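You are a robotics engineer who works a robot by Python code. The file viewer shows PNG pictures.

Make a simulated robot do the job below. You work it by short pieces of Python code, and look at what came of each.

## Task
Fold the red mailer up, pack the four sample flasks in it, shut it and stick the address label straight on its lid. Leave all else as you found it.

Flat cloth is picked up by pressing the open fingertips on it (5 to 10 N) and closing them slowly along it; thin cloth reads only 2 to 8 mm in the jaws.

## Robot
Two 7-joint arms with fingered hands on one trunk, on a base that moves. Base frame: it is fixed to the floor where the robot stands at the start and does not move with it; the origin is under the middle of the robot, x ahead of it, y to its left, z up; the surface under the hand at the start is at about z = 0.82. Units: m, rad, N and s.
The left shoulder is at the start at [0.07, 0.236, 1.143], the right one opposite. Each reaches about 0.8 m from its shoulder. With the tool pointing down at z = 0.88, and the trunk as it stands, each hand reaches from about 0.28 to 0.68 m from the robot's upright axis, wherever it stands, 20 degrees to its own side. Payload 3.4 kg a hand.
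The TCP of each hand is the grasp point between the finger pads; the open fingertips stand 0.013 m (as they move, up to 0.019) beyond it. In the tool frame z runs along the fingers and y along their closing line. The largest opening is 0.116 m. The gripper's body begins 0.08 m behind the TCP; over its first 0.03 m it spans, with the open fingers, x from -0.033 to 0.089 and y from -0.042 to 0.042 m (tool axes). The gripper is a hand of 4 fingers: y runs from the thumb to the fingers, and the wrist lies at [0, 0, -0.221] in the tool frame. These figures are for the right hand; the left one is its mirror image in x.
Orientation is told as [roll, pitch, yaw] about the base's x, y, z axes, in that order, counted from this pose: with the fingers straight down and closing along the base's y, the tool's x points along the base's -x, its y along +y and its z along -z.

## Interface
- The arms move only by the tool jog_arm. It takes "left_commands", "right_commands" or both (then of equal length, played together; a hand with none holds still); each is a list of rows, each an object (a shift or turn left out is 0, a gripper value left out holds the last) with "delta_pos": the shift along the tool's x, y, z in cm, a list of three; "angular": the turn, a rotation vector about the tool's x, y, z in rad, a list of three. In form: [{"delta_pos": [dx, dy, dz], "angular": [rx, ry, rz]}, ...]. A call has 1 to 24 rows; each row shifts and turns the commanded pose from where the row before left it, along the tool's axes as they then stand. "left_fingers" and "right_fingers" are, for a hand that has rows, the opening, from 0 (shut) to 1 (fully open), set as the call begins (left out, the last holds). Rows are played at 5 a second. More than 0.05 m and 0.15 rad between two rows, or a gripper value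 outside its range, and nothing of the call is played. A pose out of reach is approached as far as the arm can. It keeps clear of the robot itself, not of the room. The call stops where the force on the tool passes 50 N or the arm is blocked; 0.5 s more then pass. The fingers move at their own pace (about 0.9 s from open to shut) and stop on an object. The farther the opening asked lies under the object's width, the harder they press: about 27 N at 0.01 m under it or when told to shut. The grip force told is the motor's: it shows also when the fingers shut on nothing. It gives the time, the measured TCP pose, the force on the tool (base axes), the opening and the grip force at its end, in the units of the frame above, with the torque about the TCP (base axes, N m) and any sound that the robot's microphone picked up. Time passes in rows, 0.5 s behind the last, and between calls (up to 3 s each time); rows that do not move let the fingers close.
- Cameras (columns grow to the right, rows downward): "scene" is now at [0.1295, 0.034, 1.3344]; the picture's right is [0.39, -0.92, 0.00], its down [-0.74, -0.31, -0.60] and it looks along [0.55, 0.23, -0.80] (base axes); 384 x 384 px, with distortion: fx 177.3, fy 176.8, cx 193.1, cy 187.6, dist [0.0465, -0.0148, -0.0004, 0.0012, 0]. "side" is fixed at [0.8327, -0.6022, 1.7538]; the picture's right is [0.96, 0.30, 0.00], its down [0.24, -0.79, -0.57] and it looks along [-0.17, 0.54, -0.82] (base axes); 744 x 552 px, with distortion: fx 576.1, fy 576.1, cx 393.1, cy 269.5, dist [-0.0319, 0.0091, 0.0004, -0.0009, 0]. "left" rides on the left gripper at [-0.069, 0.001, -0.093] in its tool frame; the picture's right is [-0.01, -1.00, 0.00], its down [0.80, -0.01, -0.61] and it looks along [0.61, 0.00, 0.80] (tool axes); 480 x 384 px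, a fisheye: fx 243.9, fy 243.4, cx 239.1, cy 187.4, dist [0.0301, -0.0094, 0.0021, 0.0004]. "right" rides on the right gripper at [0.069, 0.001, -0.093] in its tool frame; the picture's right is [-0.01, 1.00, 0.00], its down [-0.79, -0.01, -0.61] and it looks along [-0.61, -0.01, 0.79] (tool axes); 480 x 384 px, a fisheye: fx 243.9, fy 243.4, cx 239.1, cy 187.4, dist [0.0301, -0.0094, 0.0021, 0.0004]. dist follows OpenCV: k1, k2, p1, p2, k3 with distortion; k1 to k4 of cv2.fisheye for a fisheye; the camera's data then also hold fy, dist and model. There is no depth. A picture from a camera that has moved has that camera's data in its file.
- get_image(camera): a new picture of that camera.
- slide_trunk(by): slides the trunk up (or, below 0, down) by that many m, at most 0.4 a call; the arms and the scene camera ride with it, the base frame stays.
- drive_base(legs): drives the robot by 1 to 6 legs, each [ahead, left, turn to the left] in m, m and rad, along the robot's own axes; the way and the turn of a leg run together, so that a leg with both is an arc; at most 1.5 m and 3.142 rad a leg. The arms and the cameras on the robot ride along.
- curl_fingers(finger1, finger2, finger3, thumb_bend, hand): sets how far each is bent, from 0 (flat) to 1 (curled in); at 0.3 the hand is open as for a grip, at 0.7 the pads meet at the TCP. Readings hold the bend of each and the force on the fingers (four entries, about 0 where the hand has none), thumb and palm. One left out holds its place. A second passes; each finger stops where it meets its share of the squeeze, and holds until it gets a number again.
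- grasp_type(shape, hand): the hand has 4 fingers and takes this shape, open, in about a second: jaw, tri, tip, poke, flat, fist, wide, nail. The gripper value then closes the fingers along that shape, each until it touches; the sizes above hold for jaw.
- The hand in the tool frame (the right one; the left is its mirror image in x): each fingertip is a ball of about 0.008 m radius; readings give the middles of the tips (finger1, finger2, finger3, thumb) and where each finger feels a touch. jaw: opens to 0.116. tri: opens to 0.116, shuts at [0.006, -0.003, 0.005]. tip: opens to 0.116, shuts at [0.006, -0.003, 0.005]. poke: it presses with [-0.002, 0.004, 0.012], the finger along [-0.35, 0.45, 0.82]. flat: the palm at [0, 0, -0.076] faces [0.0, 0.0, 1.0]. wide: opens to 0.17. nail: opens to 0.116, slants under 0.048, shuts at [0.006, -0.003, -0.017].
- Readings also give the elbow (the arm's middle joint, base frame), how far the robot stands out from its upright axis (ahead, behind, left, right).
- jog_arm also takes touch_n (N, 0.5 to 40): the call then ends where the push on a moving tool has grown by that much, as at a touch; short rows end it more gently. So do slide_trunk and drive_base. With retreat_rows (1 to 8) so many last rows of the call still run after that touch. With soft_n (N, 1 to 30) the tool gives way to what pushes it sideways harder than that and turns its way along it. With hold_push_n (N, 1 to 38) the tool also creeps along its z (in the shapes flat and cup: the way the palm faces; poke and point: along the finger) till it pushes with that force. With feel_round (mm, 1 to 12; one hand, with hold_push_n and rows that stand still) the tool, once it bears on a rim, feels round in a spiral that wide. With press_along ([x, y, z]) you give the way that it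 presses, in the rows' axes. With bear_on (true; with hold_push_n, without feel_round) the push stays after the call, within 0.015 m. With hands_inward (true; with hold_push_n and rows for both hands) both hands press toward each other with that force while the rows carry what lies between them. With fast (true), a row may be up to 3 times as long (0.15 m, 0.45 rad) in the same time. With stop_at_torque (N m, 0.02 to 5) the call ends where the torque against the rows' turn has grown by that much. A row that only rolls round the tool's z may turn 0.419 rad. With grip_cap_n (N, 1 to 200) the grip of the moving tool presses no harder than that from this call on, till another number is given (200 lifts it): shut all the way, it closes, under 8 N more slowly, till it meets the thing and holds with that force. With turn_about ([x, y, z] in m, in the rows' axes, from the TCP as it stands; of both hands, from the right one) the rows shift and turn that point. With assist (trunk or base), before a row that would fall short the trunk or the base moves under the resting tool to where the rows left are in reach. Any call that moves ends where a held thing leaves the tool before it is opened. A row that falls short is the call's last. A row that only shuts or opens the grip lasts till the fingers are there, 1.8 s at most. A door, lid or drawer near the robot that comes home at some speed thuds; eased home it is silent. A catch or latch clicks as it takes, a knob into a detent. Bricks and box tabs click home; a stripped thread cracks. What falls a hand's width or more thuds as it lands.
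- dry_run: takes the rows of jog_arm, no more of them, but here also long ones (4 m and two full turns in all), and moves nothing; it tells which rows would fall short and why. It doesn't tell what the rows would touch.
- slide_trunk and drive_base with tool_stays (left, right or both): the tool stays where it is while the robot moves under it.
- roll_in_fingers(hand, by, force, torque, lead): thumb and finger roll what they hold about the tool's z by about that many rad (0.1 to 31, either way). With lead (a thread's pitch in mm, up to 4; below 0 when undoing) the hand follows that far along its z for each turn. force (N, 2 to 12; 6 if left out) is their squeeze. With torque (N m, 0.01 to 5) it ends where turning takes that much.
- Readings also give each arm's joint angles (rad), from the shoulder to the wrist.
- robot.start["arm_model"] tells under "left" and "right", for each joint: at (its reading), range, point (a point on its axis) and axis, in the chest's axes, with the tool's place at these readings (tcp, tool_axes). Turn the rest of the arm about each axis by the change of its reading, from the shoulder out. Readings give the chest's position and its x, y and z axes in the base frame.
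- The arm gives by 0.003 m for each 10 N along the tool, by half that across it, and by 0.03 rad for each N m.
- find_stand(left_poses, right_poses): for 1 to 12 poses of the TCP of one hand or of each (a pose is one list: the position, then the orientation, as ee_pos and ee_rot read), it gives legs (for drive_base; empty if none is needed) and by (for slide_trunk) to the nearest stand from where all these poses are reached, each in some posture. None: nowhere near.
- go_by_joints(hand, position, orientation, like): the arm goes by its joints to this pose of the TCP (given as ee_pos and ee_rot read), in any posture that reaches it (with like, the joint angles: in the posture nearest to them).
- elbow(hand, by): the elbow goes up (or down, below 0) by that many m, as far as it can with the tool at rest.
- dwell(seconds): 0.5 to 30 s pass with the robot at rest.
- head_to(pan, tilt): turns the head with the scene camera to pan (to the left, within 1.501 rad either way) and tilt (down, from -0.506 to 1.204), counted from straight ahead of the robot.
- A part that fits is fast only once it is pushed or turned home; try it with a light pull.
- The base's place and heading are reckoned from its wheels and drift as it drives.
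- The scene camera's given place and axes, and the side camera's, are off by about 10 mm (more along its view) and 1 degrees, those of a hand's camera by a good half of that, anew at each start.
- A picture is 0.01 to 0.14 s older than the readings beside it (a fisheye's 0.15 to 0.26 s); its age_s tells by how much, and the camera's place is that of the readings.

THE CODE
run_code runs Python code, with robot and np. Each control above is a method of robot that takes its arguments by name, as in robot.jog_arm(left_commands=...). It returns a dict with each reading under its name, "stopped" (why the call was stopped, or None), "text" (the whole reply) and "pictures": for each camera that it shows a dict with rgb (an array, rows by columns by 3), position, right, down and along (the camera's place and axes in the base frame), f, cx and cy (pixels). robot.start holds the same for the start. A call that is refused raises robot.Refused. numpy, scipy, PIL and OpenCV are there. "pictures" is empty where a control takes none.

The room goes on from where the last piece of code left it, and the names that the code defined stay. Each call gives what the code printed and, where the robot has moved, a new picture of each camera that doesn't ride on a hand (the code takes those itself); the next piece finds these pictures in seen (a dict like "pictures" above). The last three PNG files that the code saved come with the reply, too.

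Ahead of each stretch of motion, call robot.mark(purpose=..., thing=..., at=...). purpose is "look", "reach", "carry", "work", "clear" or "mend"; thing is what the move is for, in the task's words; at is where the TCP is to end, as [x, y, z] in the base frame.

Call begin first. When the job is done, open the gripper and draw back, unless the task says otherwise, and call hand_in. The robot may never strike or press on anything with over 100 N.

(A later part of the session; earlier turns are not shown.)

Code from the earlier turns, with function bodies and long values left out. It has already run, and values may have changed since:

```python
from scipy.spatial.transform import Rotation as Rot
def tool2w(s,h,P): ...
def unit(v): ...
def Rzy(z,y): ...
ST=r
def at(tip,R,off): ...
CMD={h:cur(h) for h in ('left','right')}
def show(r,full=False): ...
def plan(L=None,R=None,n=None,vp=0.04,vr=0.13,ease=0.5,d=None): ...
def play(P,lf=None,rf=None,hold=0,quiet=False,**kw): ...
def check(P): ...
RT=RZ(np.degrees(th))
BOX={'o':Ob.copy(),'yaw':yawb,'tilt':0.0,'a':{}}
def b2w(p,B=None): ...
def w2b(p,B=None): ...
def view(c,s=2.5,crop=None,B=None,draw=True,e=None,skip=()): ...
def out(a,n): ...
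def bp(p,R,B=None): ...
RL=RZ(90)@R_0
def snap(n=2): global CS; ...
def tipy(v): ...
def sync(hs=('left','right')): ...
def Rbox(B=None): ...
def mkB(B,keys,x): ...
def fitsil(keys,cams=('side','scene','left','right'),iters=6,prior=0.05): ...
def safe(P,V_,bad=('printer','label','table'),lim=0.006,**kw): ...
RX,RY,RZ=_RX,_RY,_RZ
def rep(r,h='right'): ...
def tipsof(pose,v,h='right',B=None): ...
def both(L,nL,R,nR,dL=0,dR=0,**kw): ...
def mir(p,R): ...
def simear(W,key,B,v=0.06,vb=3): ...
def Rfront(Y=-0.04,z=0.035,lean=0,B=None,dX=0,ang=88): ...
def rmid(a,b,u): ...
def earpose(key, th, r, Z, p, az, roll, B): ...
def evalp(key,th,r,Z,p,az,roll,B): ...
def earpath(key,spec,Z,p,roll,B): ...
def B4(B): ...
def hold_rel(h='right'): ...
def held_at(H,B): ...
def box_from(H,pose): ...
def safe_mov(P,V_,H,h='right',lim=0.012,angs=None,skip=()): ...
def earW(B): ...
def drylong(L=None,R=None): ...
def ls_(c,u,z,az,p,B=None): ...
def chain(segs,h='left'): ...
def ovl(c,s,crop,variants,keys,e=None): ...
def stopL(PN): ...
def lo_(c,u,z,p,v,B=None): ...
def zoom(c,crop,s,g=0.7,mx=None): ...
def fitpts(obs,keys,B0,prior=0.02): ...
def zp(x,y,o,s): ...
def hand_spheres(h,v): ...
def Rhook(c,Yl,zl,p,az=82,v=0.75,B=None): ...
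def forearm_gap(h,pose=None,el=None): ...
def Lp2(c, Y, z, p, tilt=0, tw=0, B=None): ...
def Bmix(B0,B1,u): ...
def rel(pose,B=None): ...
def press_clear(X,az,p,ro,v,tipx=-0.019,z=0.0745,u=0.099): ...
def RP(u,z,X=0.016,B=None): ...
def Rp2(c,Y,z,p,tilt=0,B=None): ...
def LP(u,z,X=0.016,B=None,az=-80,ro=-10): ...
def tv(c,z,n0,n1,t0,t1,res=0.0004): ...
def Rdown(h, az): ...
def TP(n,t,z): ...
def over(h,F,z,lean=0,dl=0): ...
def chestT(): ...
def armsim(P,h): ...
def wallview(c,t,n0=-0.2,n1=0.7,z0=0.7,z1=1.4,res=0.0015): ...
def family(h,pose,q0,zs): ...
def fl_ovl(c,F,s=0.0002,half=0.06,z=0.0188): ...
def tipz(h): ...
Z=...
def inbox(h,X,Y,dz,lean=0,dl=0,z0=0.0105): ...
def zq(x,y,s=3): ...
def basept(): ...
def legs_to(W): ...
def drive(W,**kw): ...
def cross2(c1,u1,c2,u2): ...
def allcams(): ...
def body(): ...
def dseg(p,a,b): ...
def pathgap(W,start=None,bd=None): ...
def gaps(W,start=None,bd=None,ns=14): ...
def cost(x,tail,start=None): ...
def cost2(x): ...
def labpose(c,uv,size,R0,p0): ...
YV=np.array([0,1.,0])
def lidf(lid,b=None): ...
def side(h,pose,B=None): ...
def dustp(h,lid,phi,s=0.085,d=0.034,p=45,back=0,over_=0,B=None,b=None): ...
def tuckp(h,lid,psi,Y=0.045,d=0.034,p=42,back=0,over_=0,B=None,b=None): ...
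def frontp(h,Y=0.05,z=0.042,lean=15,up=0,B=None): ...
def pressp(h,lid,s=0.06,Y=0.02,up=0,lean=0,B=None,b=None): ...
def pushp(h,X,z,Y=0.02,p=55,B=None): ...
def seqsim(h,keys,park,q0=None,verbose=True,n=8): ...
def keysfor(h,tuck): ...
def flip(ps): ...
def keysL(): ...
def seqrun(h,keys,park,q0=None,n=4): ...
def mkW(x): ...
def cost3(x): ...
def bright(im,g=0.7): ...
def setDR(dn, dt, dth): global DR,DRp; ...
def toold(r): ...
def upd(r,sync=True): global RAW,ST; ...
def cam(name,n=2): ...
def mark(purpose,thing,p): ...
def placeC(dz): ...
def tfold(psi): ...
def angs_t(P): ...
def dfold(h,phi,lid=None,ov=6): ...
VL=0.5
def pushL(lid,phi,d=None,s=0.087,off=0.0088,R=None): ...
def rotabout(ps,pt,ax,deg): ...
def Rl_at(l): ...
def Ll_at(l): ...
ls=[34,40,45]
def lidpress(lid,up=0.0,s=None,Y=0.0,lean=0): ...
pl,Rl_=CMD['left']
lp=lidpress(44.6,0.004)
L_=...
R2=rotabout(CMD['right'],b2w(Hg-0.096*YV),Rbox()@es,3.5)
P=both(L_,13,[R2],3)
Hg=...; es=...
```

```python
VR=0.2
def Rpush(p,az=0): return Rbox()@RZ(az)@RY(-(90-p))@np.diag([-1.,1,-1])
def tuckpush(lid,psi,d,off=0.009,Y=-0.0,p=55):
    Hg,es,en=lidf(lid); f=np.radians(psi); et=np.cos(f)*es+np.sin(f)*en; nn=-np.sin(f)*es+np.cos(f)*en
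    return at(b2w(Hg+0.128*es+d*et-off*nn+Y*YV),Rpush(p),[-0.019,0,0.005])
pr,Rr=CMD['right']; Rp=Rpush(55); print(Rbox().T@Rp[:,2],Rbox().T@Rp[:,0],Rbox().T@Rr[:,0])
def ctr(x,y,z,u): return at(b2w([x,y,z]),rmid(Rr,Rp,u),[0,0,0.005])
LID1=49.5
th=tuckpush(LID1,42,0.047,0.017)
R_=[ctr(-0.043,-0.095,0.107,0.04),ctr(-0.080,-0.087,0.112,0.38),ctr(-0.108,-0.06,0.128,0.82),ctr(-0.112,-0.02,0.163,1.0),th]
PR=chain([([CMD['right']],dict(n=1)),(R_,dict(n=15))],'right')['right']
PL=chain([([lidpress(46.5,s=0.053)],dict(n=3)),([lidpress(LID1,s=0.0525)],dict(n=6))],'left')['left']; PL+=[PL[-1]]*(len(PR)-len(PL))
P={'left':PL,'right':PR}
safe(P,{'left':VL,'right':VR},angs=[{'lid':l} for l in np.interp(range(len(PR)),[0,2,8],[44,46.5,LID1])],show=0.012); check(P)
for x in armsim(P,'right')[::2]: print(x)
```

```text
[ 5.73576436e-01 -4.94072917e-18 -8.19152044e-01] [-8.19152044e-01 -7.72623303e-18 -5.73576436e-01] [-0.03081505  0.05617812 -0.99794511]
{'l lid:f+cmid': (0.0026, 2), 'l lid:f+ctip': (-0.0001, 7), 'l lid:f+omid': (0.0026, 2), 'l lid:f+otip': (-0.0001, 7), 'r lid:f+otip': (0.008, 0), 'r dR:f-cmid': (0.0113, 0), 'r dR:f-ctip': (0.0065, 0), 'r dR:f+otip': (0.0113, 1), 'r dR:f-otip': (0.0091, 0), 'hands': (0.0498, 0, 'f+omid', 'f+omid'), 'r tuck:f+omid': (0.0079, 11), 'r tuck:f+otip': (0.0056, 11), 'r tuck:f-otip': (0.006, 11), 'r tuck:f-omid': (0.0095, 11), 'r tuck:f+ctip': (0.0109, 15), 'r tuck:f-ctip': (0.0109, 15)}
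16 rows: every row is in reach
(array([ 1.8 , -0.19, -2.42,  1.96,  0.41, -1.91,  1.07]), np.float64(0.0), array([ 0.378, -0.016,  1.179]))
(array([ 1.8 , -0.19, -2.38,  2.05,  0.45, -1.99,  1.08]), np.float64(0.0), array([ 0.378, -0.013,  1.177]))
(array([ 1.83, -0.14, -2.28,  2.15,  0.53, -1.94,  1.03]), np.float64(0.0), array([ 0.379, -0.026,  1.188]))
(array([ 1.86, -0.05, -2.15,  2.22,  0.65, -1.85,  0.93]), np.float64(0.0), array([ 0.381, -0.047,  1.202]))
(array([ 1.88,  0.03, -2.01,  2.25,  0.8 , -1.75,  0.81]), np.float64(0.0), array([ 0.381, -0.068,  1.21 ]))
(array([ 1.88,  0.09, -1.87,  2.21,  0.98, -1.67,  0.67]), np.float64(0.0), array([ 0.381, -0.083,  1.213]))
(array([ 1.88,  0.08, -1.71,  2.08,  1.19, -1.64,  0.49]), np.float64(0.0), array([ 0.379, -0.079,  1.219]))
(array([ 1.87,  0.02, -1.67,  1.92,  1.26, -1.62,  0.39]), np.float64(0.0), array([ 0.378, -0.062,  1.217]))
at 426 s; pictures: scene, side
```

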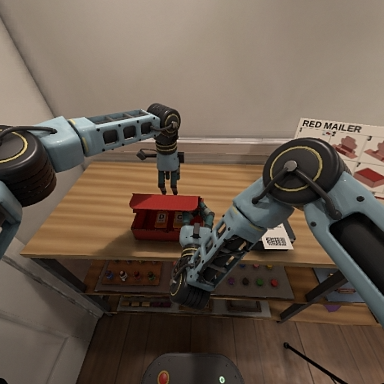

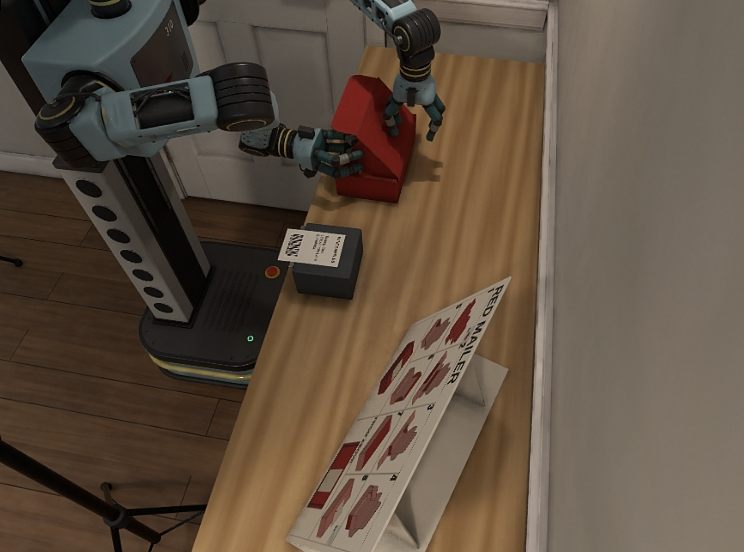

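```python
R_=[ctr(-0.043,-0.095,0.108,0.08),ctr(-0.082,-0.087,0.112,0.42),ctr(-0.115,-0.06,0.128,0.85),ctr(-0.117,-0.02,0.166,1.0),th]
PR=chain([([CMD['right']],dict(n=1)),(R_,dict(n=15))],'right')['right']; PL=PL[:len(PR)]+[PL[-1]]*(len(PR)-len(PL))
P={'left':PL,'right':PR}
if check(P):
    mark('reach','red mailer: tuck flap',th[0])
    r=play(P,rf=VR); sync(['right'])
def look(keys,cams=('scene','side','left','right')):
    snap(3); 
    if keys: fitsil(keys,cams=cams)
    rep(ST,'left'); rep(ST,'right')
    out(np.hstack([bright(view(CS['left'],1.6)),bright(view(CS['right'],1.6))]),'b.png')
    out(np.hstack([view(CS['scene'],6,(110,140,250,275)),view(CS['side'],4.5,(300,50,460,230))]),'a.png')
BOX['a']['lid']=LID1; look(['x','y','yaw','lid','tuck'])
```

```text
16 rows: every row is in reach
t: 429.5
left_ee_pos: [0.6095, 0.2797, 0.9349]
left_ee_rot: [-0.003, 0.0, 1.641]
left_wrist_force: [1.0, 0.5, 0.1]
left_finger_gap: 0.0573
left_grasp_force: 0.1
left_finger forces: [1.0, 0.0, 0.0, 0.0, 0.0, 0.0]
left_touch: [[-0.0203, 0.0444, 0.0074], -, -, -]
left_joint angles: [1.789, 0.201, -1.909, 1.03, -1.239, 1.433, 0.721]
left_elbow: [0.347, 0.4371, 1.1901]
right_ee_pos: [0.4439, 0.2692, 0.9845]
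right_ee_rot: [-0.001, -0.606, 0.069]
right_wrist_force: [0.4, -0.3, -0.2]
right_finger_gap: 0.0225
right_grasp_force: 0.0
right_finger forces: [0.0, 0.1, 0.1, 0.0, 0.0, 0.0]
right_joint angles: [1.852, 0.007, -1.667, 1.873, 1.237, -1.607, 0.356]
right_elbow: [0.4016, -0.0324, 1.2104]
left joints allow a turn about the tool's z of: [3.665, -2.443]
right joints allow a turn about the tool's z of: [2.793, -3.316]
left off plan mm [0.6 0.9 0.2] deg 0.3
right off plan mm [-2.   1.1 -1.4] deg 0.3
box n,t [0.5224 0.2358] dz 0.0005 yaw rel -4.4 tilt 0.0 roll 0.0 {'f': 87.5, 'efL': 90.0, 'efR': 90.0, 'b': 87.4, 'lid': 26.3, 'ebR': 90.0, 'tuck': 43.6, 'oR': 90.0, 'sR': 90.0, 'iR': 180.0, 'dL': 87.0, 'oL': 90.0, 'ebL': 90.0, 'sL': 90.0, 'iL': 180.0, 'dR': 89.0}
{'scene': 48, 'side': 142, 'left': 39, 'right': 72} rms 1.26
left tips [[59.8, 19.0, 109.2], [60.0, -19.4, 108.2], [133.6, -14.9, 108.3], [131.9, 21.2, 109.2]] F [1.  0.5 0.1] [0.5, 0.5, 0.5, 0.5]
right tips [[-83.5, 14.2, 147.7], [-51.9, 14.8, 169.5], [-50.4, -23.6, 169.4], [-81.8, -25.7, 147.8]] F [ 0.4 -0.3 -0.2] [0.62, 0.62, 0.62, 0.62]
at 430 s; pictures: scene, side, b.png, a.png
```

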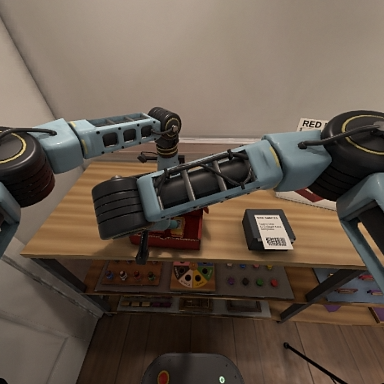

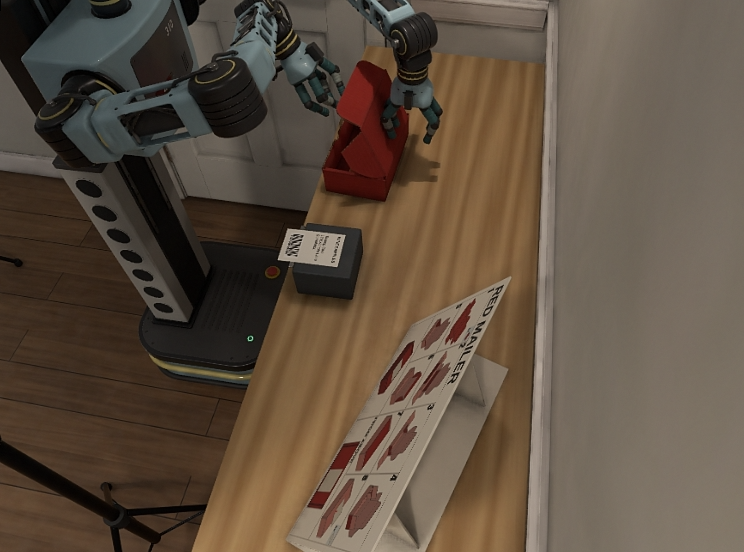

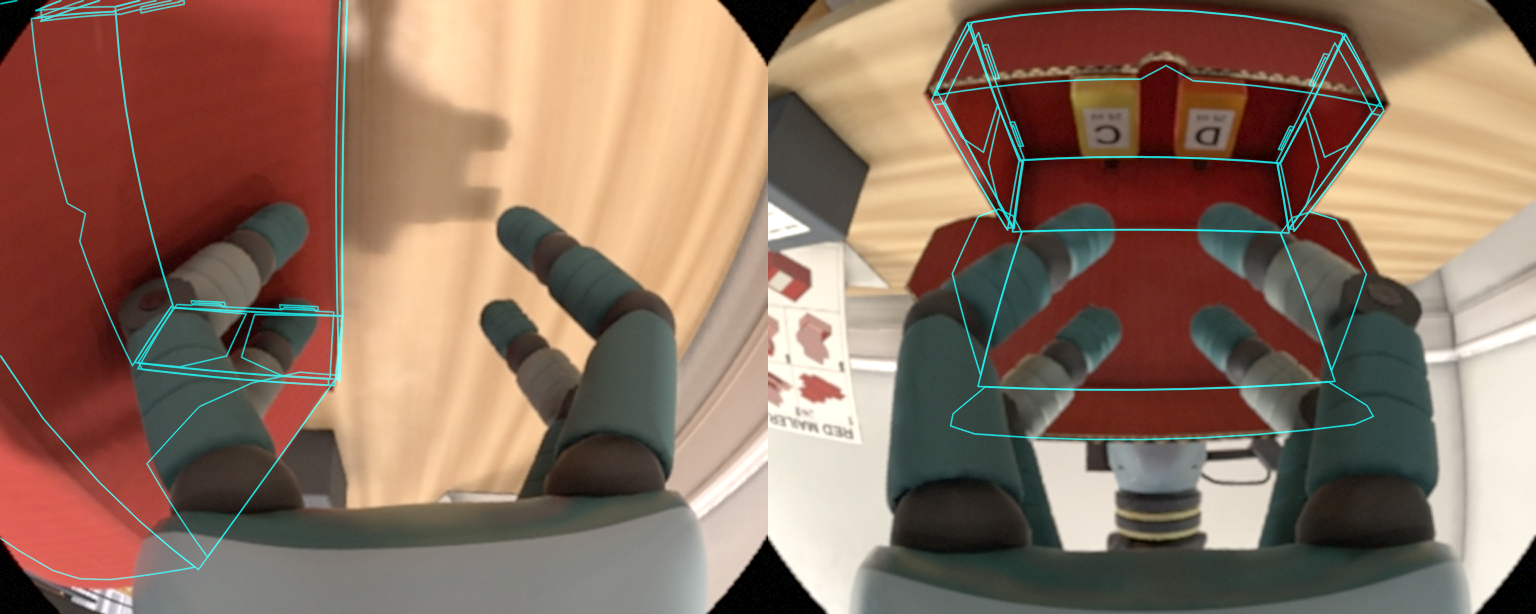

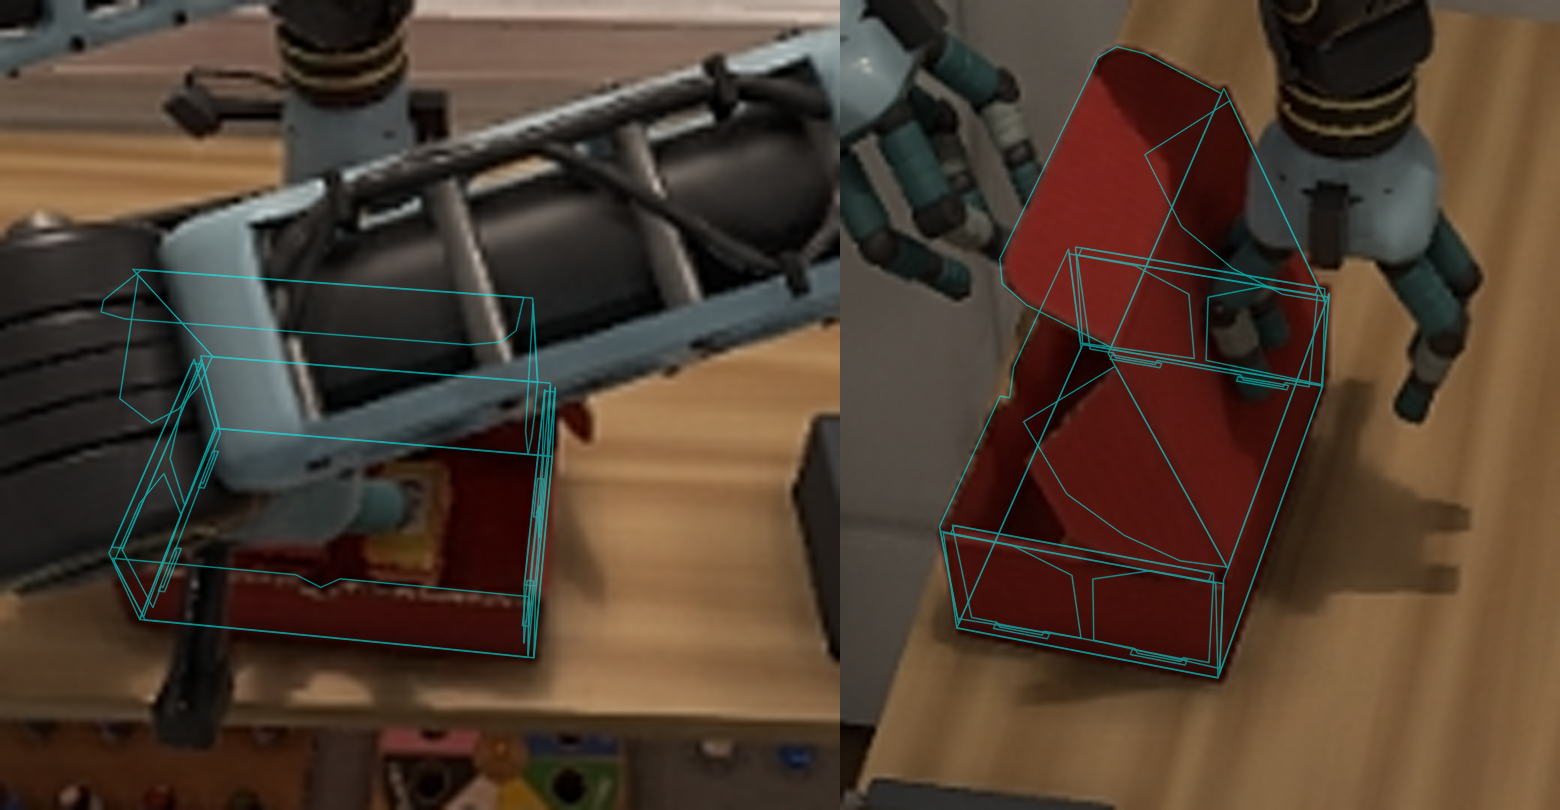

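```python
BOX['a'].update(dL=48,dR=48); fitsil(['x','y','yaw','lid','tuck','dL','dR'],cams=('scene','side','left','right'))
out(np.hstack([bright(ovl(CS['right'],2.2,(60,0,430,300),[{'dL':a,'dR':a} for a in(40,50,60)],['dL','dR','lid'])),ovl(CS['side'],4.4,(300,50,450,200),[{'dR':a} for a in(40,50,60)],['dR'])]),'a.png')
```

```text
box n,t [0.5225 0.2355] dz 0.0005 yaw rel -4.5 tilt 0.0 roll 0.0 {'f': 87.5, 'efL': 90.0, 'efR': 90.0, 'b': 87.4, 'lid': 26.4, 'ebR': 90.0, 'tuck': 43.3, 'oR': 90.0, 'sR': 90.0, 'iR': 180.0, 'dL': 80.2, 'oL': 90.0, 'ebL': 90.0, 'sL': 90.0, 'iL': 180.0, 'dR': 60.1}
{'scene': 50, 'side': 138, 'left': 40, 'right': 92} rms 1.18
at 430 s; pictures: a.png
```

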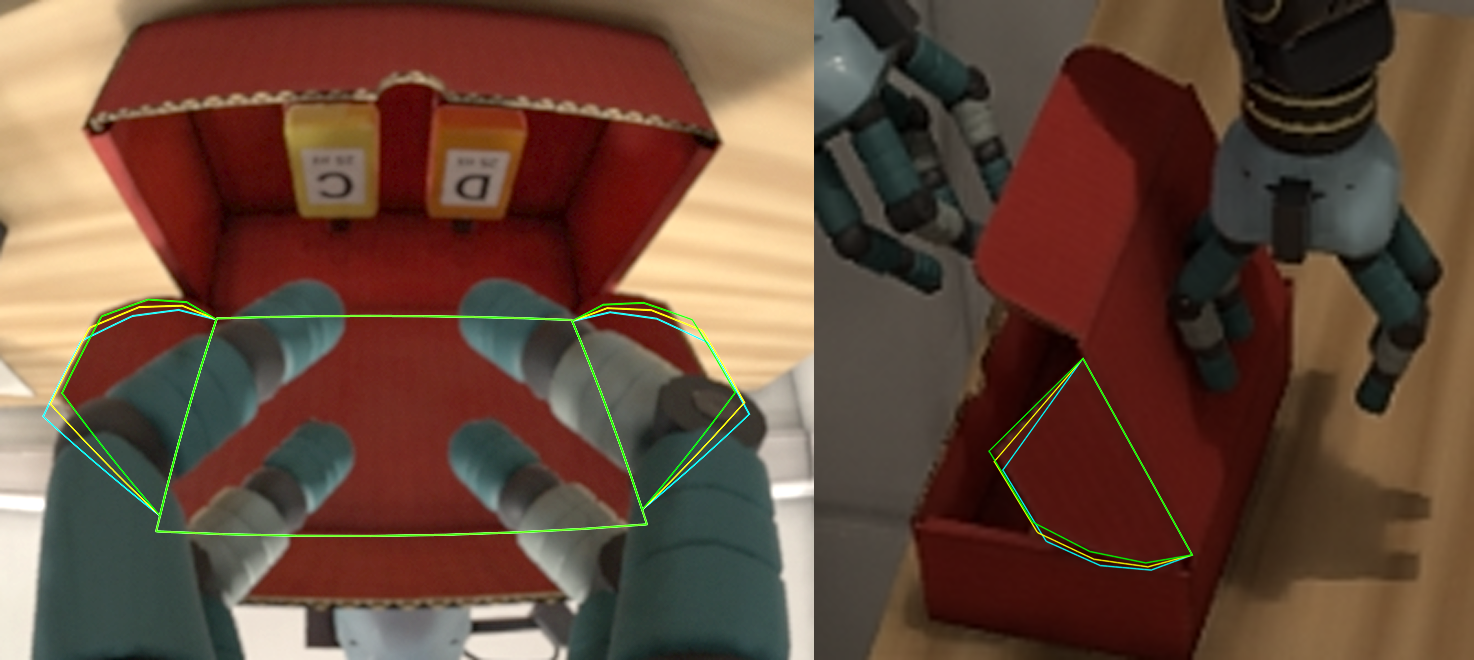

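```python
BOX['a'].update(dL=78,dR=58); LIDn=BOX['a']['lid']
dRb=dustp('right',LIDn,58,back=0.042); dR0=dustp('right',LIDn,58); pr,Rr=CMD['right']
R_=[(b2w([-0.085,-0.07,0.155]),rmid(Rr,dRb[1],0.4)),(dRb[0]-dRb[1][:,2]*0.02,rmid(Rr,dRb[1],0.9)),dRb,dR0]
P=plan(R=R_,n=12)
safe(P,{'left':VL,'right':0.3},show=0.015)
sv=dict(CMD)
try:
    CMD['right']=dR0
    P2=plan(R=[dustp('right',LIDn,a,over_=o) for a,o in((70,3),(82,5),(92,6))]+[dustp('right',l,92,over_=6) for l in(33,39,44)],n=10)
    safe({'right':P2['right'][-1:]},{'left':VL,'right':0.0},angs=[{'lid':44,'dR':92}],show=0.015,skip=('dR','dL'))
finally: CMD.update(sv)
Pall={'right':P['right']+P2['right']}; check(Pall)
for ps,x in list(zip(Pall['right'],armsim(Pall,'right')))[::-3][::-1]: print(x[0],x[1],forearm_gap('right',ps,RT@x[2]))
```

```text
{'hands': (0.0583, 11, 'f+omid', 'f+otip')}
{'r lid:f+omid': (0.0139, 0), 'r lid:f+otip': (0.0106, 0), 'r lid:f-otip': (0.0144, 0), 'r oR:f-cmid': (0.0119, 0), 'r oR:f-ctip': (0.0134, 0), 'r sR:f-cmid': (0.0119, 0), 'r sR:f-ctip': (0.0127, 0), 'r iR:f-cmid': (0.0128, 0), 'r iR:f-ctip': (0.0127, 0), 'hands': (0.0662, 0, 'f+omid', 'f+omid')}
22 rows: right hand would fall short: row 7, 8 (row 7: joint 4 at its end (1 is at the shoulder); short by 0.015 m and 0.052 rad; another posture of the arm reaches the last pose; with assist the robot looks for a place from which the rows are in reach)
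[ 1.86  0.03 -1.69  1.94  1.2  -1.6   0.37] 0.0 (np.float64(0.2515), array([0.314, 0.228, 1.159]), array([ 0.38 , -0.065,  1.214]))
[ 1.92  0.18 -1.8   2.26  1.   -1.59  0.43] 0.0 (np.float64(0.242), array([0.274, 0.164, 1.13 ]), array([ 0.377, -0.106,  1.225]))
[ 2.02  0.44 -2.05  2.51  0.61 -1.49  0.37] 0.0274 (np.float64(0.2129), array([0.263, 0.075, 1.098]), array([ 0.357, -0.179,  1.238]))
[ 2.02  0.54 -2.28  2.5   0.21 -1.32  0.3 ] 0.0 (np.float64(0.1549), array([0.298, 0.041, 1.059]), array([ 0.348, -0.207,  1.229]))
[ 1.94  0.46 -2.25  2.36  0.21 -1.33  0.33] 0.0 (np.float64(0.136), array([0.323, 0.062, 1.043]), array([ 0.363, -0.187,  1.215]))
[ 1.79  0.28 -2.1   2.25  0.35 -1.67  0.5 ] 0.0 (np.float64(0.1535), array([0.309, 0.119, 1.035]), array([ 0.384, -0.137,  1.182]))
[ 1.64  0.1  -2.    2.05  0.43 -1.94  0.69] 0.0 (np.float64(0.1533), array([0.306, 0.18 , 1.022]), array([ 0.391, -0.085,  1.146]))
[ 1.78 -0.25 -2.35  1.95  0.58 -2.01  1.13] 0.0005 (np.float64(0.1586), array([0.28 , 0.182, 0.944]), array([0.373, 0.004, 1.174]))
at 430 s; pictures: scene, side
```

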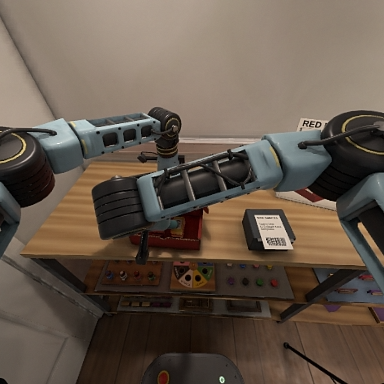

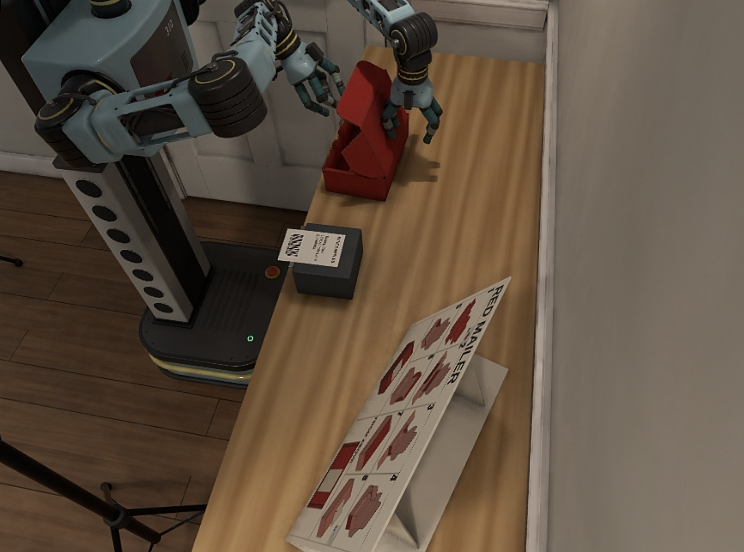

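```python
def fork(lid,psi,s,d,Y=0.02,up=0.0,r=0.0088,B=None):
    Hg,es,en=lidf(lid); f=np.radians(psi); et=np.cos(f)*es+np.sin(f)*en; nn=-np.sin(f)*es+np.cos(f)*en
    C2=Hg+s*es-r*en; C1=Hg+0.128*es+d*et-r*nn; y=unit(C1-C2); z=np.array([-y[2],0,y[0]]); z=z if z[2]<0 else -z
    v=(np.linalg.norm(C1-C2)/2-0.008)/0.058
    return bp(*at((C1+C2)/2+Y*YV-up*z,Rzy(z,y),[0,0,0.005]),B),v
pr,Rr=CMD['right']
dRm=dustp('right',LIDn,58,back=0.04,p=58)
R_=[(b2w([-0.066,-0.075,0.160]),rmid(Rr,dRm[1],0.45)),(dRm[0]+Rbox()@np.array([-0.008,0,0.003]),dRm[1]),dustp('right',LIDn,58,back=0.018,p=51),dR0]
P=plan(R=R_,n=12)
safe(P,{'left':VL,'right':0.3},show=0.015)
for LF,ov in((38,0),(41,0),(44,0)):
    K=[dustp('right',LIDn,a,over_=o) for a,o in((72,3),(90,5))]+[dustp('right',LF,88,over_=ov),dustp('right',LF,88,over_=ov,back=0.03)]
    K+=[(K[-1][0]-0.08*(Rbox()@YV)+[0,0,0.005],K[-1][1])]
    print(LF,end=' '); drylong(R=P['right'][1::2]+K)
    ps,v=fork(LF,65,0.046,0.044); print(' fork v %.2f wrist'%v,((ps[0]-0.221*ps[1][:,2])@RT).round(3),end=' '); drylong(L=[fork(LF,45,0.046,0.044,up=0.02)[0],ps])
```

```text
{'hands': (0.0583, 11, 'f+omid', 'f+otip')}
38 every row is in reach
 fork v 0.88 wrist [0.644 0.246 1.152] left hand would fall short: row 1 (row 1: joint 6 at its end (1 is at the shoulder); short by 0.024 m and 0.175 rad; another posture of the arm reaches the last pose; with assist the robot looks for a place from which the rows are in reach)
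41 every row is in reach
 fork v 0.88 wrist [0.63  0.247 1.155] every row is in reach
44 every row is in reach
 fork v 0.88 wrist [0.616 0.248 1.156] every row is in reach
at 430 s; pictures: scene, side
```

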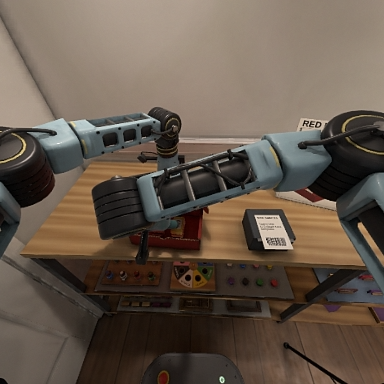

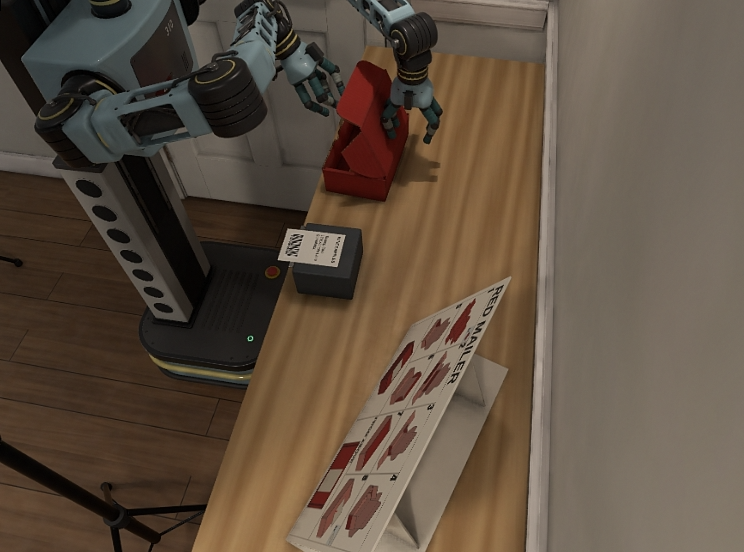

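```python
mark('mend','red mailer: right dust flap',dR0[0])
r=play(P,rf=0.3); sync(['right'])
look(None)
```

```text
t: 432.5
left_ee_pos: [0.6094, 0.2792, 0.9353]
left_ee_rot: [-0.003, -0.002, 1.641]
left_wrist_force: [0.2, -0.1, -0.1]
left_finger_gap: 0.0578
left_grasp_force: 0.0
left_finger forces: [0.7, 0.0, 0.0, 0.0, 0.0, 0.1]
left_touch: [[-0.0198, 0.0451, 0.0071], -, -, -]
left_joint angles: [1.794, 0.199, -1.927, 1.035, -1.227, 1.421, 0.721]
left_elbow: [0.3464, 0.4384, 1.193]
right_ee_pos: [0.5213, 0.1564, 0.9583]
right_ee_rot: [-0.479, -1.091, 0.976]
right_wrist_force: [-0.2, -0.1, -0.6]
right_finger_gap: 0.0339
right_grasp_force: 0.1
right_finger forces: [0.0, 0.0, 0.0, 0.1, 0.0, 0.0]
right_joint angles: [1.836, 0.607, -2.169, 2.389, 0.15, -1.274, 0.143]
right_elbow: [0.3896, -0.1967, 1.1888]
right joints allow a turn about the tool's z of: [4.712, -3.665]
right off plan mm [ 0.9 -3.3  2.8] deg 0.3
left tips [[58.1, 18.9, 109.2], [59.8, -19.6, 108.6], [133.4, -15.1, 108.7], [131.7, 21.1, 109.6]] F [ 0.2 -0.1 -0.1] [0.5, 0.5, 0.5, 0.5]
right tips [[-8.1, -103.4, 112.2], [1.1, -88.9, 146.4], [27.5, -132.3, 156.5], [16.3, -146.4, 123.2]] F [-0.2 -0.1 -0.6] [0.58, 0.58, 0.58, 0.58]
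at 433 s; pictures: scene, side, b.png, a.png
```

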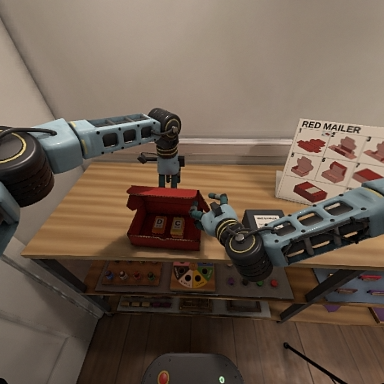

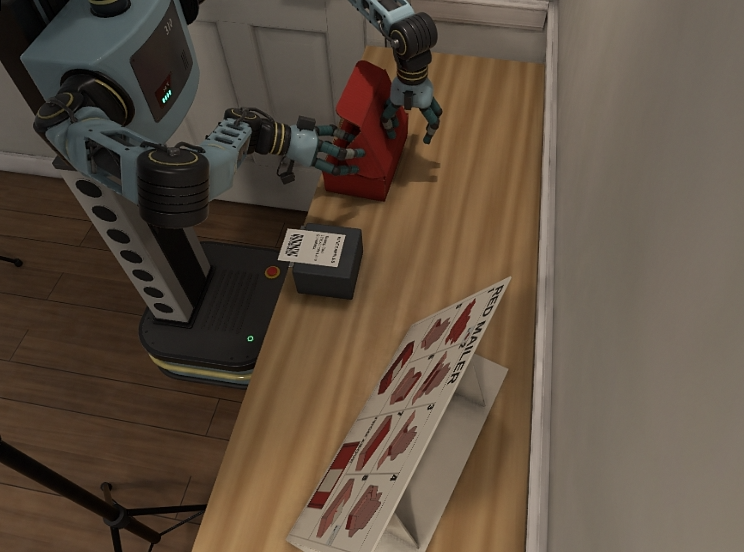

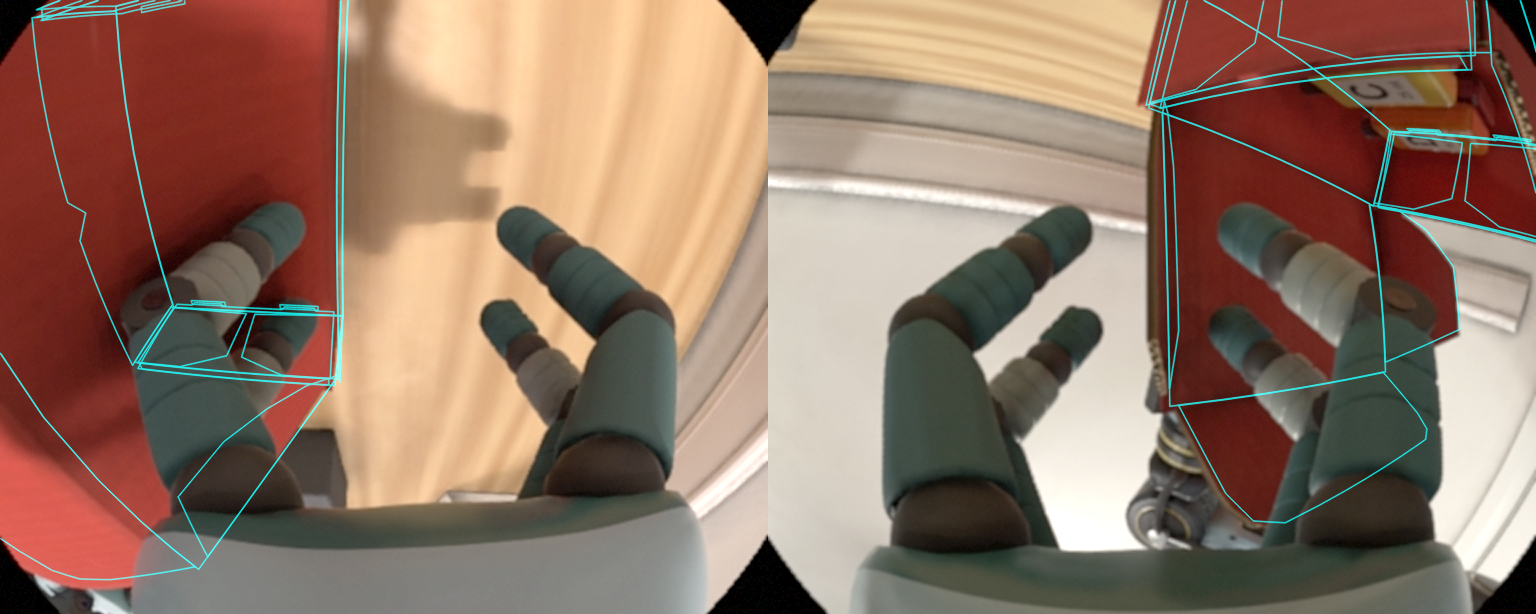

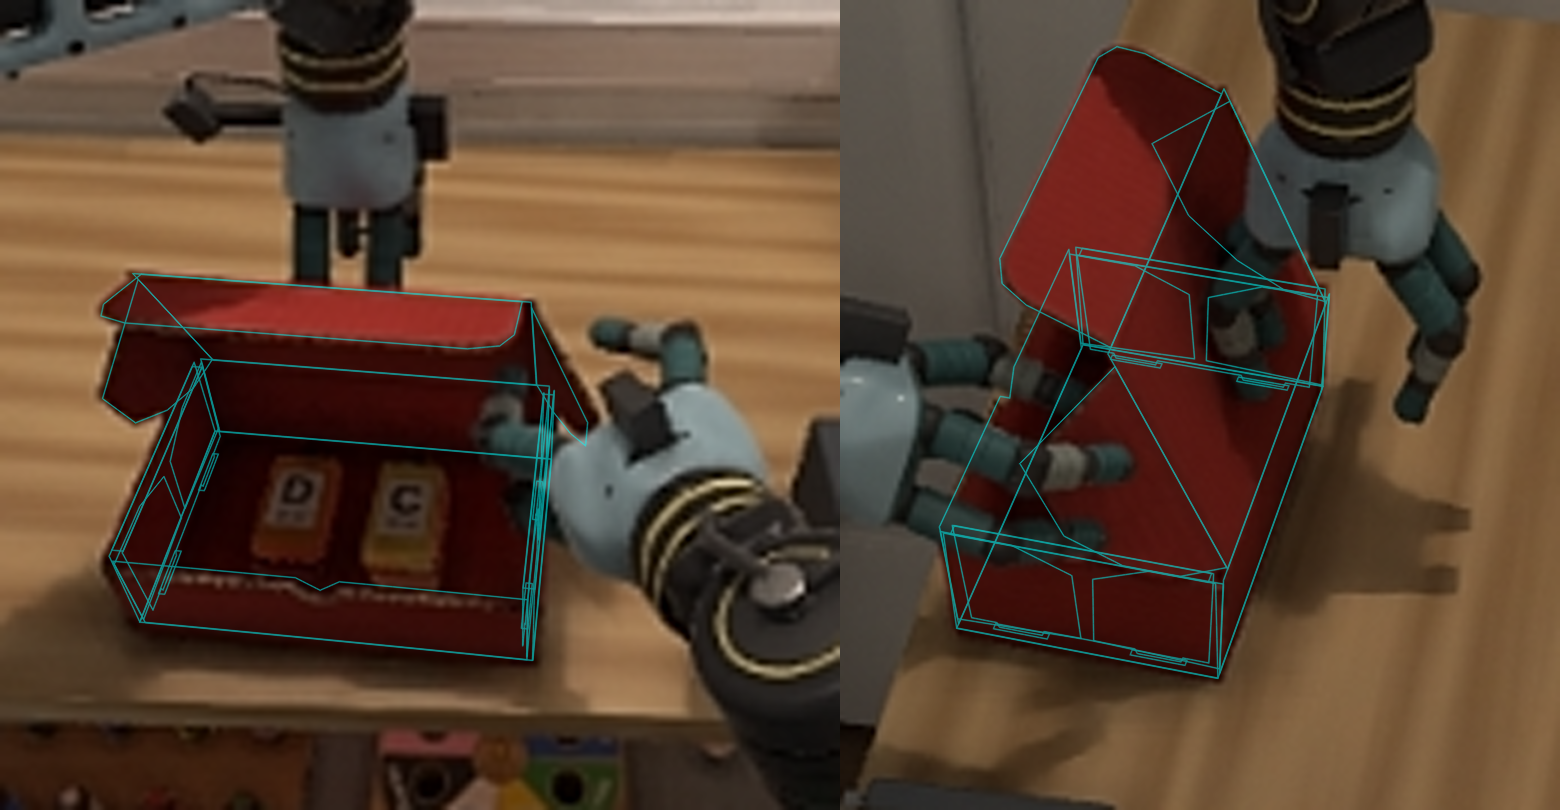

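```python
import inspect
look(None)
print(ST['left_joints'] if 'left_joints' in ST else [k for k in ST.keys()])
```

```text
left tips [[58.1, 18.9, 109.2], [59.8, -19.6, 108.6], [133.4, -15.1, 108.7], [131.7, 21.1, 109.6]] F [ 0.2 -0.1 -0.1] [0.5, 0.5, 0.5, 0.5]
right tips [[-8.1, -103.4, 112.2], [1.1, -88.9, 146.4], [27.5, -132.3, 156.5], [16.3, -146.4, 123.2]] F [-0.2 -0.1 -0.6] [0.58, 0.58, 0.58, 0.58]
['stopped', 'text', 't', 'left_ee_pos', 'left_ee_rot', 'left_wrist_force', 'left_moment', 'left_finger_gap', 'left_grasp_force', 'left_shape', 'left_bend', 'left_finger forces', 'left_fingertips', 'left_touch', 'left_joint angles', 'left_elbow', 'right_ee_pos', 'right_ee_rot', 'right_wrist_force', 'right_moment', 'right_finger_gap', 'right_grasp_force', 'right_shape', 'right_bend', 'right_finger forces', 'right_fingertips', 'right_joint angles', 'right_elbow', "right joints allow a turn about the tool's z of", 'trunk travel left (down, up)', 'robot x, y, heading', 'stands out', 'chest position', 'chest axes', 'head pan, tilt', 'pictures']
at 433 s; pictures: b.png, a.png
```

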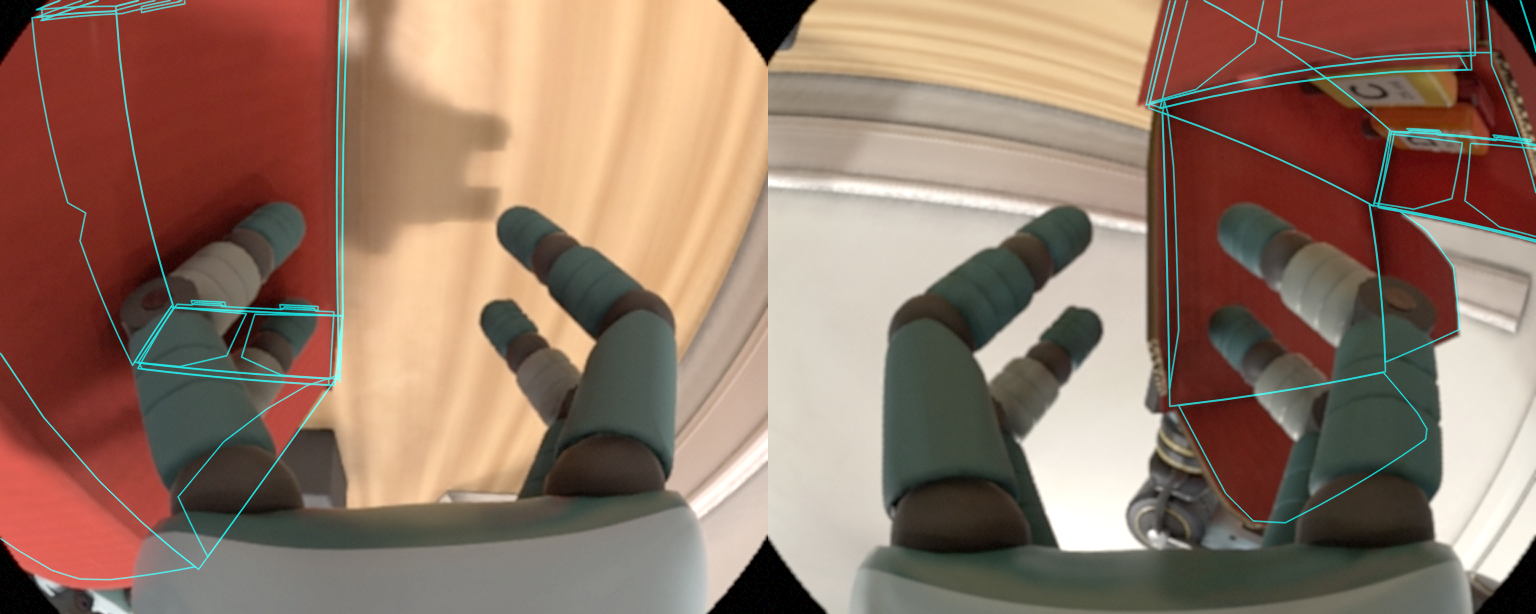

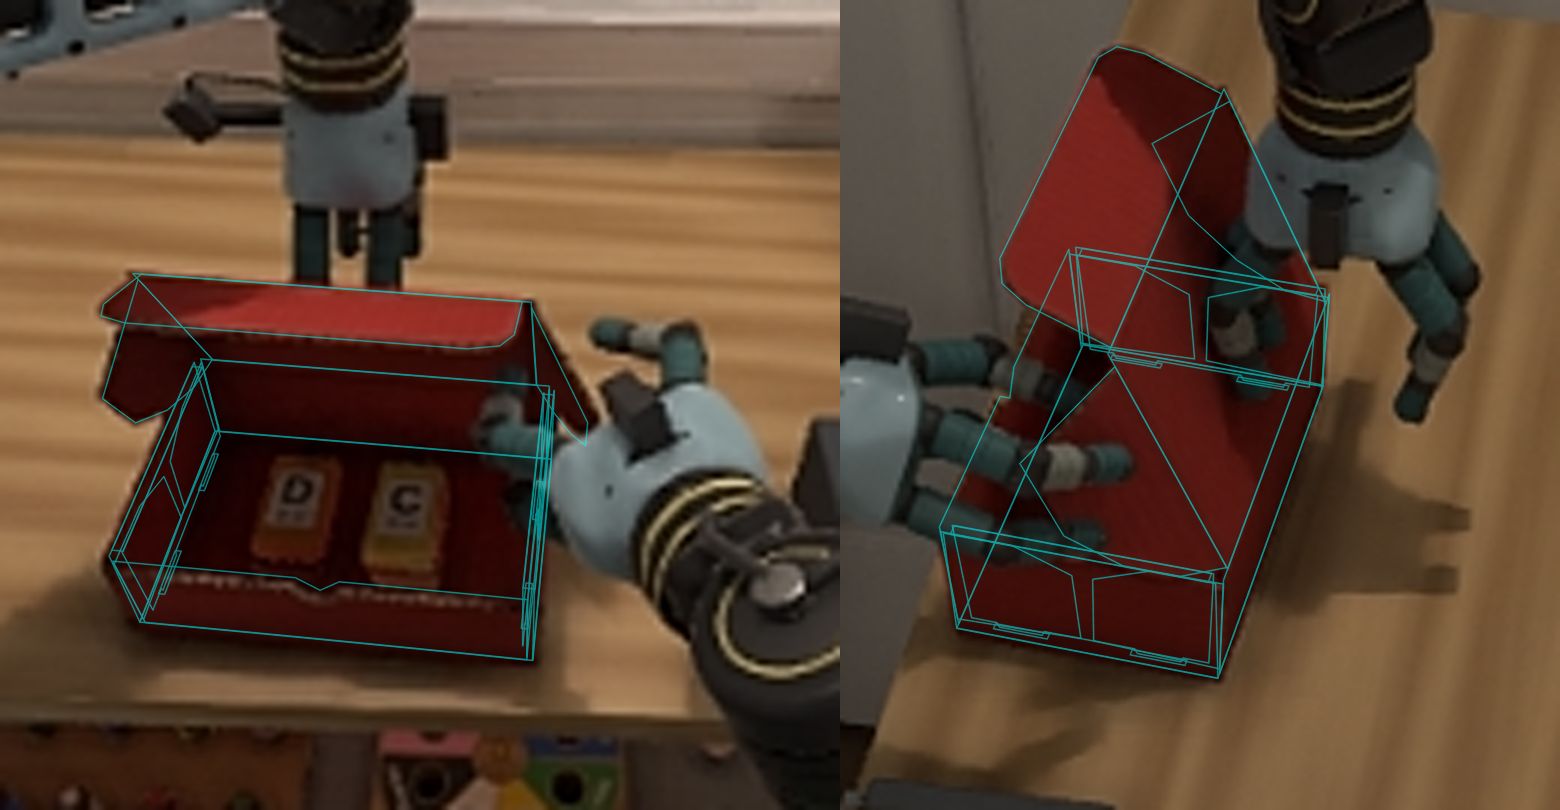

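```python
Hg,es,en=lidf(26.4)
pt=b2w(Hg-0.096*YV); ax=Rbox()@es
c0=CMD['right']
# direction check
t1=rotabout(c0,pt,ax,10); t2=dustp('right',26.4,68); t0=dustp('right',26.4,58)
print(((t1[0]-c0[0])*1000).round(1),((t2[0]-t0[0])*1000).round(1))
t1=rotabout(c0,pt,ax,-10); print(((t1[0]-c0[0])*1000).round(1))
print(w2b(c0[0]),w2b(t0[0]),np.degrees(Rot.from_matrix(c0[1].T@t0[1]).magnitude()))
print(Z)
```

```text
[ 4.3 -4.7  1.8] [-3.   5.7 -1.2]
[-3.5  5.4 -1.4]
[ 0.00497306 -0.11923634  0.1365    ] [ 0.00414442 -0.1158908   0.13362781] 0.023868714071777253
[{'delta_pos': [0, 0, 0]}]
at 433 s; pictures: none, as the robot has not moved
```

```python
W=[rotabout(c0,pt,ax,-a) for a in np.linspace(4,37,8)]
P=plan(R=W,n=8); 
if check(P):
    mark('work','right dust flap of the red mailer',W[-1][0])
    r=upd(robot.jog_arm(right_commands=Z,right_fingers=0.0),False); show(r); rep(r,'right'); rep(r,'left')
```

```text
8 rows: every row is in reach
t: 434.4
left_ee_pos: [0.6093, 0.2795, 0.9352]
left_ee_rot: [-0.003, -0.002, 1.641]
left_wrist_force: [-0.1, 0.1, 0.2]
left_mean force: [0.44, -0.11, 0.08]
left_finger_gap: 0.0578
left_grasp_force: 0.0
left_finger forces: [0.2, 0.0, 0.0, 0.1, 0.0, 0.0]
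left_joint angles: [1.794, 0.199, -1.927, 1.035, -1.227, 1.421, 0.721]
left_elbow: [0.3464, 0.4384, 1.193]
right_ee_pos: [0.5214, 0.1568, 0.9581]
right_ee_rot: [-0.481, -1.089, 0.977]
right_wrist_force: [0.4, 1.3, -0.3]
right_mean force: [-0.01, 0.13, 0.27]
right_finger_gap: 0.0
right_grasp_force: 27.1
right_finger forces: [27.2, 24.7, 23.9, 0.0, 27.9, 0.1]
right_touch: [[0.0188, 0.0036, 0.0042], [-0.0187, 0.0021, 0.0043], [-0.0189, -0.001, 0.0038], [0.019, -0.0003, 0.0041]]
right_joint angles: [1.834, 0.607, -2.169, 2.388, 0.15, -1.274, 0.143]
right_elbow: [0.3871, -0.1959, 1.1879]
right joints allow a turn about the tool's z of: [4.712, -3.665]
right tips [[-0.8, -117.5, 116.1], [8.3, -103.3, 149.9], [15.7, -113.4, 152.3], [4.9, -128.2, 118.4]] F [-0.   0.1  0.3] [0.7, 0.7, 0.72, 0.7]
left tips [[57.4, 18.8, 109.0], [59.7, -19.3, 108.5], [133.3, -14.8, 108.6], [131.6, 21.4, 109.5]] F [ 0.4 -0.1  0.1] [0.5, 0.5, 0.5, 0.5]
at 434 s; pictures: scene, side
```

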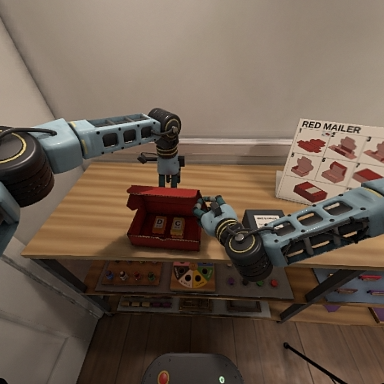

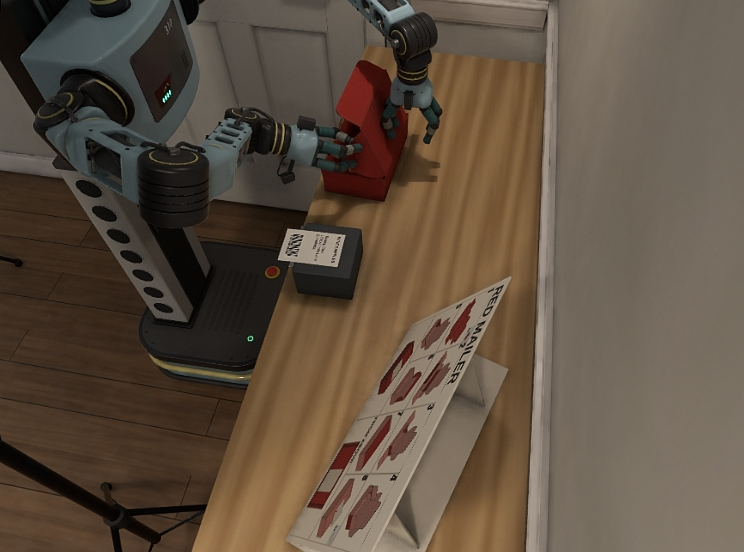

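```python
r=play(P,hold=1,touch_n=10); BOX['a']['dR']=90; look(['x','y','yaw','lid'] if False else None)
```

```text
t: 436.5
left_ee_pos: [0.6092, 0.2797, 0.9352]
left_ee_rot: [-0.003, -0.002, 1.641]
left_wrist_force: [0.7, 0.3, 0.0]
left_finger_gap: 0.0578
left_grasp_force: 0.2
left_finger forces: [0.1, 0.0, 0.0, 0.0, 0.0, 0.0]
left_joint angles: [1.799, 0.199, -1.923, 1.033, -1.223, 1.428, 0.719]
left_elbow: [0.3494, 0.4394, 1.1876]
right_ee_pos: [0.5122, 0.1801, 0.9528]
right_ee_rot: [0.082, -1.197, -0.133]
right_wrist_force: [1.2, -0.4, 2.9]
right_finger_gap: 0.0
right_grasp_force: 26.6
right_finger forces: [26.1, 25.9, 24.8, 0.0, 27.9, 0.1]
right_touch: [[0.019, 0.0028, 0.0039], [-0.0192, 0.0023, 0.004], [-0.0191, 0.0005, 0.0036], [0.0189, 0.0001, 0.0042]]
right_joint angles: [1.545, 0.194, -1.899, 2.103, 0.339, -1.939, 0.511]
right_elbow: [0.417, -0.0828, 1.1208]
right joints allow a turn about the tool's z of: [3.665, -3.316]
right off plan mm [-1.3  1.2 -2.3] deg 0.3
left tips [[58.1, 19.3, 108.4], [59.6, -19.1, 108.5], [133.2, -14.6, 108.6], [131.5, 21.6, 109.5]] F [0.7 0.3 0. ] [0.5, 0.5, 0.5, 0.5]
right tips [[-6.2, -86.2, 112.1], [6.6, -87.9, 147.7], [7.0, -100.7, 147.1], [-7.5, -98.5, 111.5]] F [ 1.2 -0.4  2.9] [0.7, 0.7, 0.72, 0.7]
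at 436 s; pictures: scene, side, b.png, a.png
```

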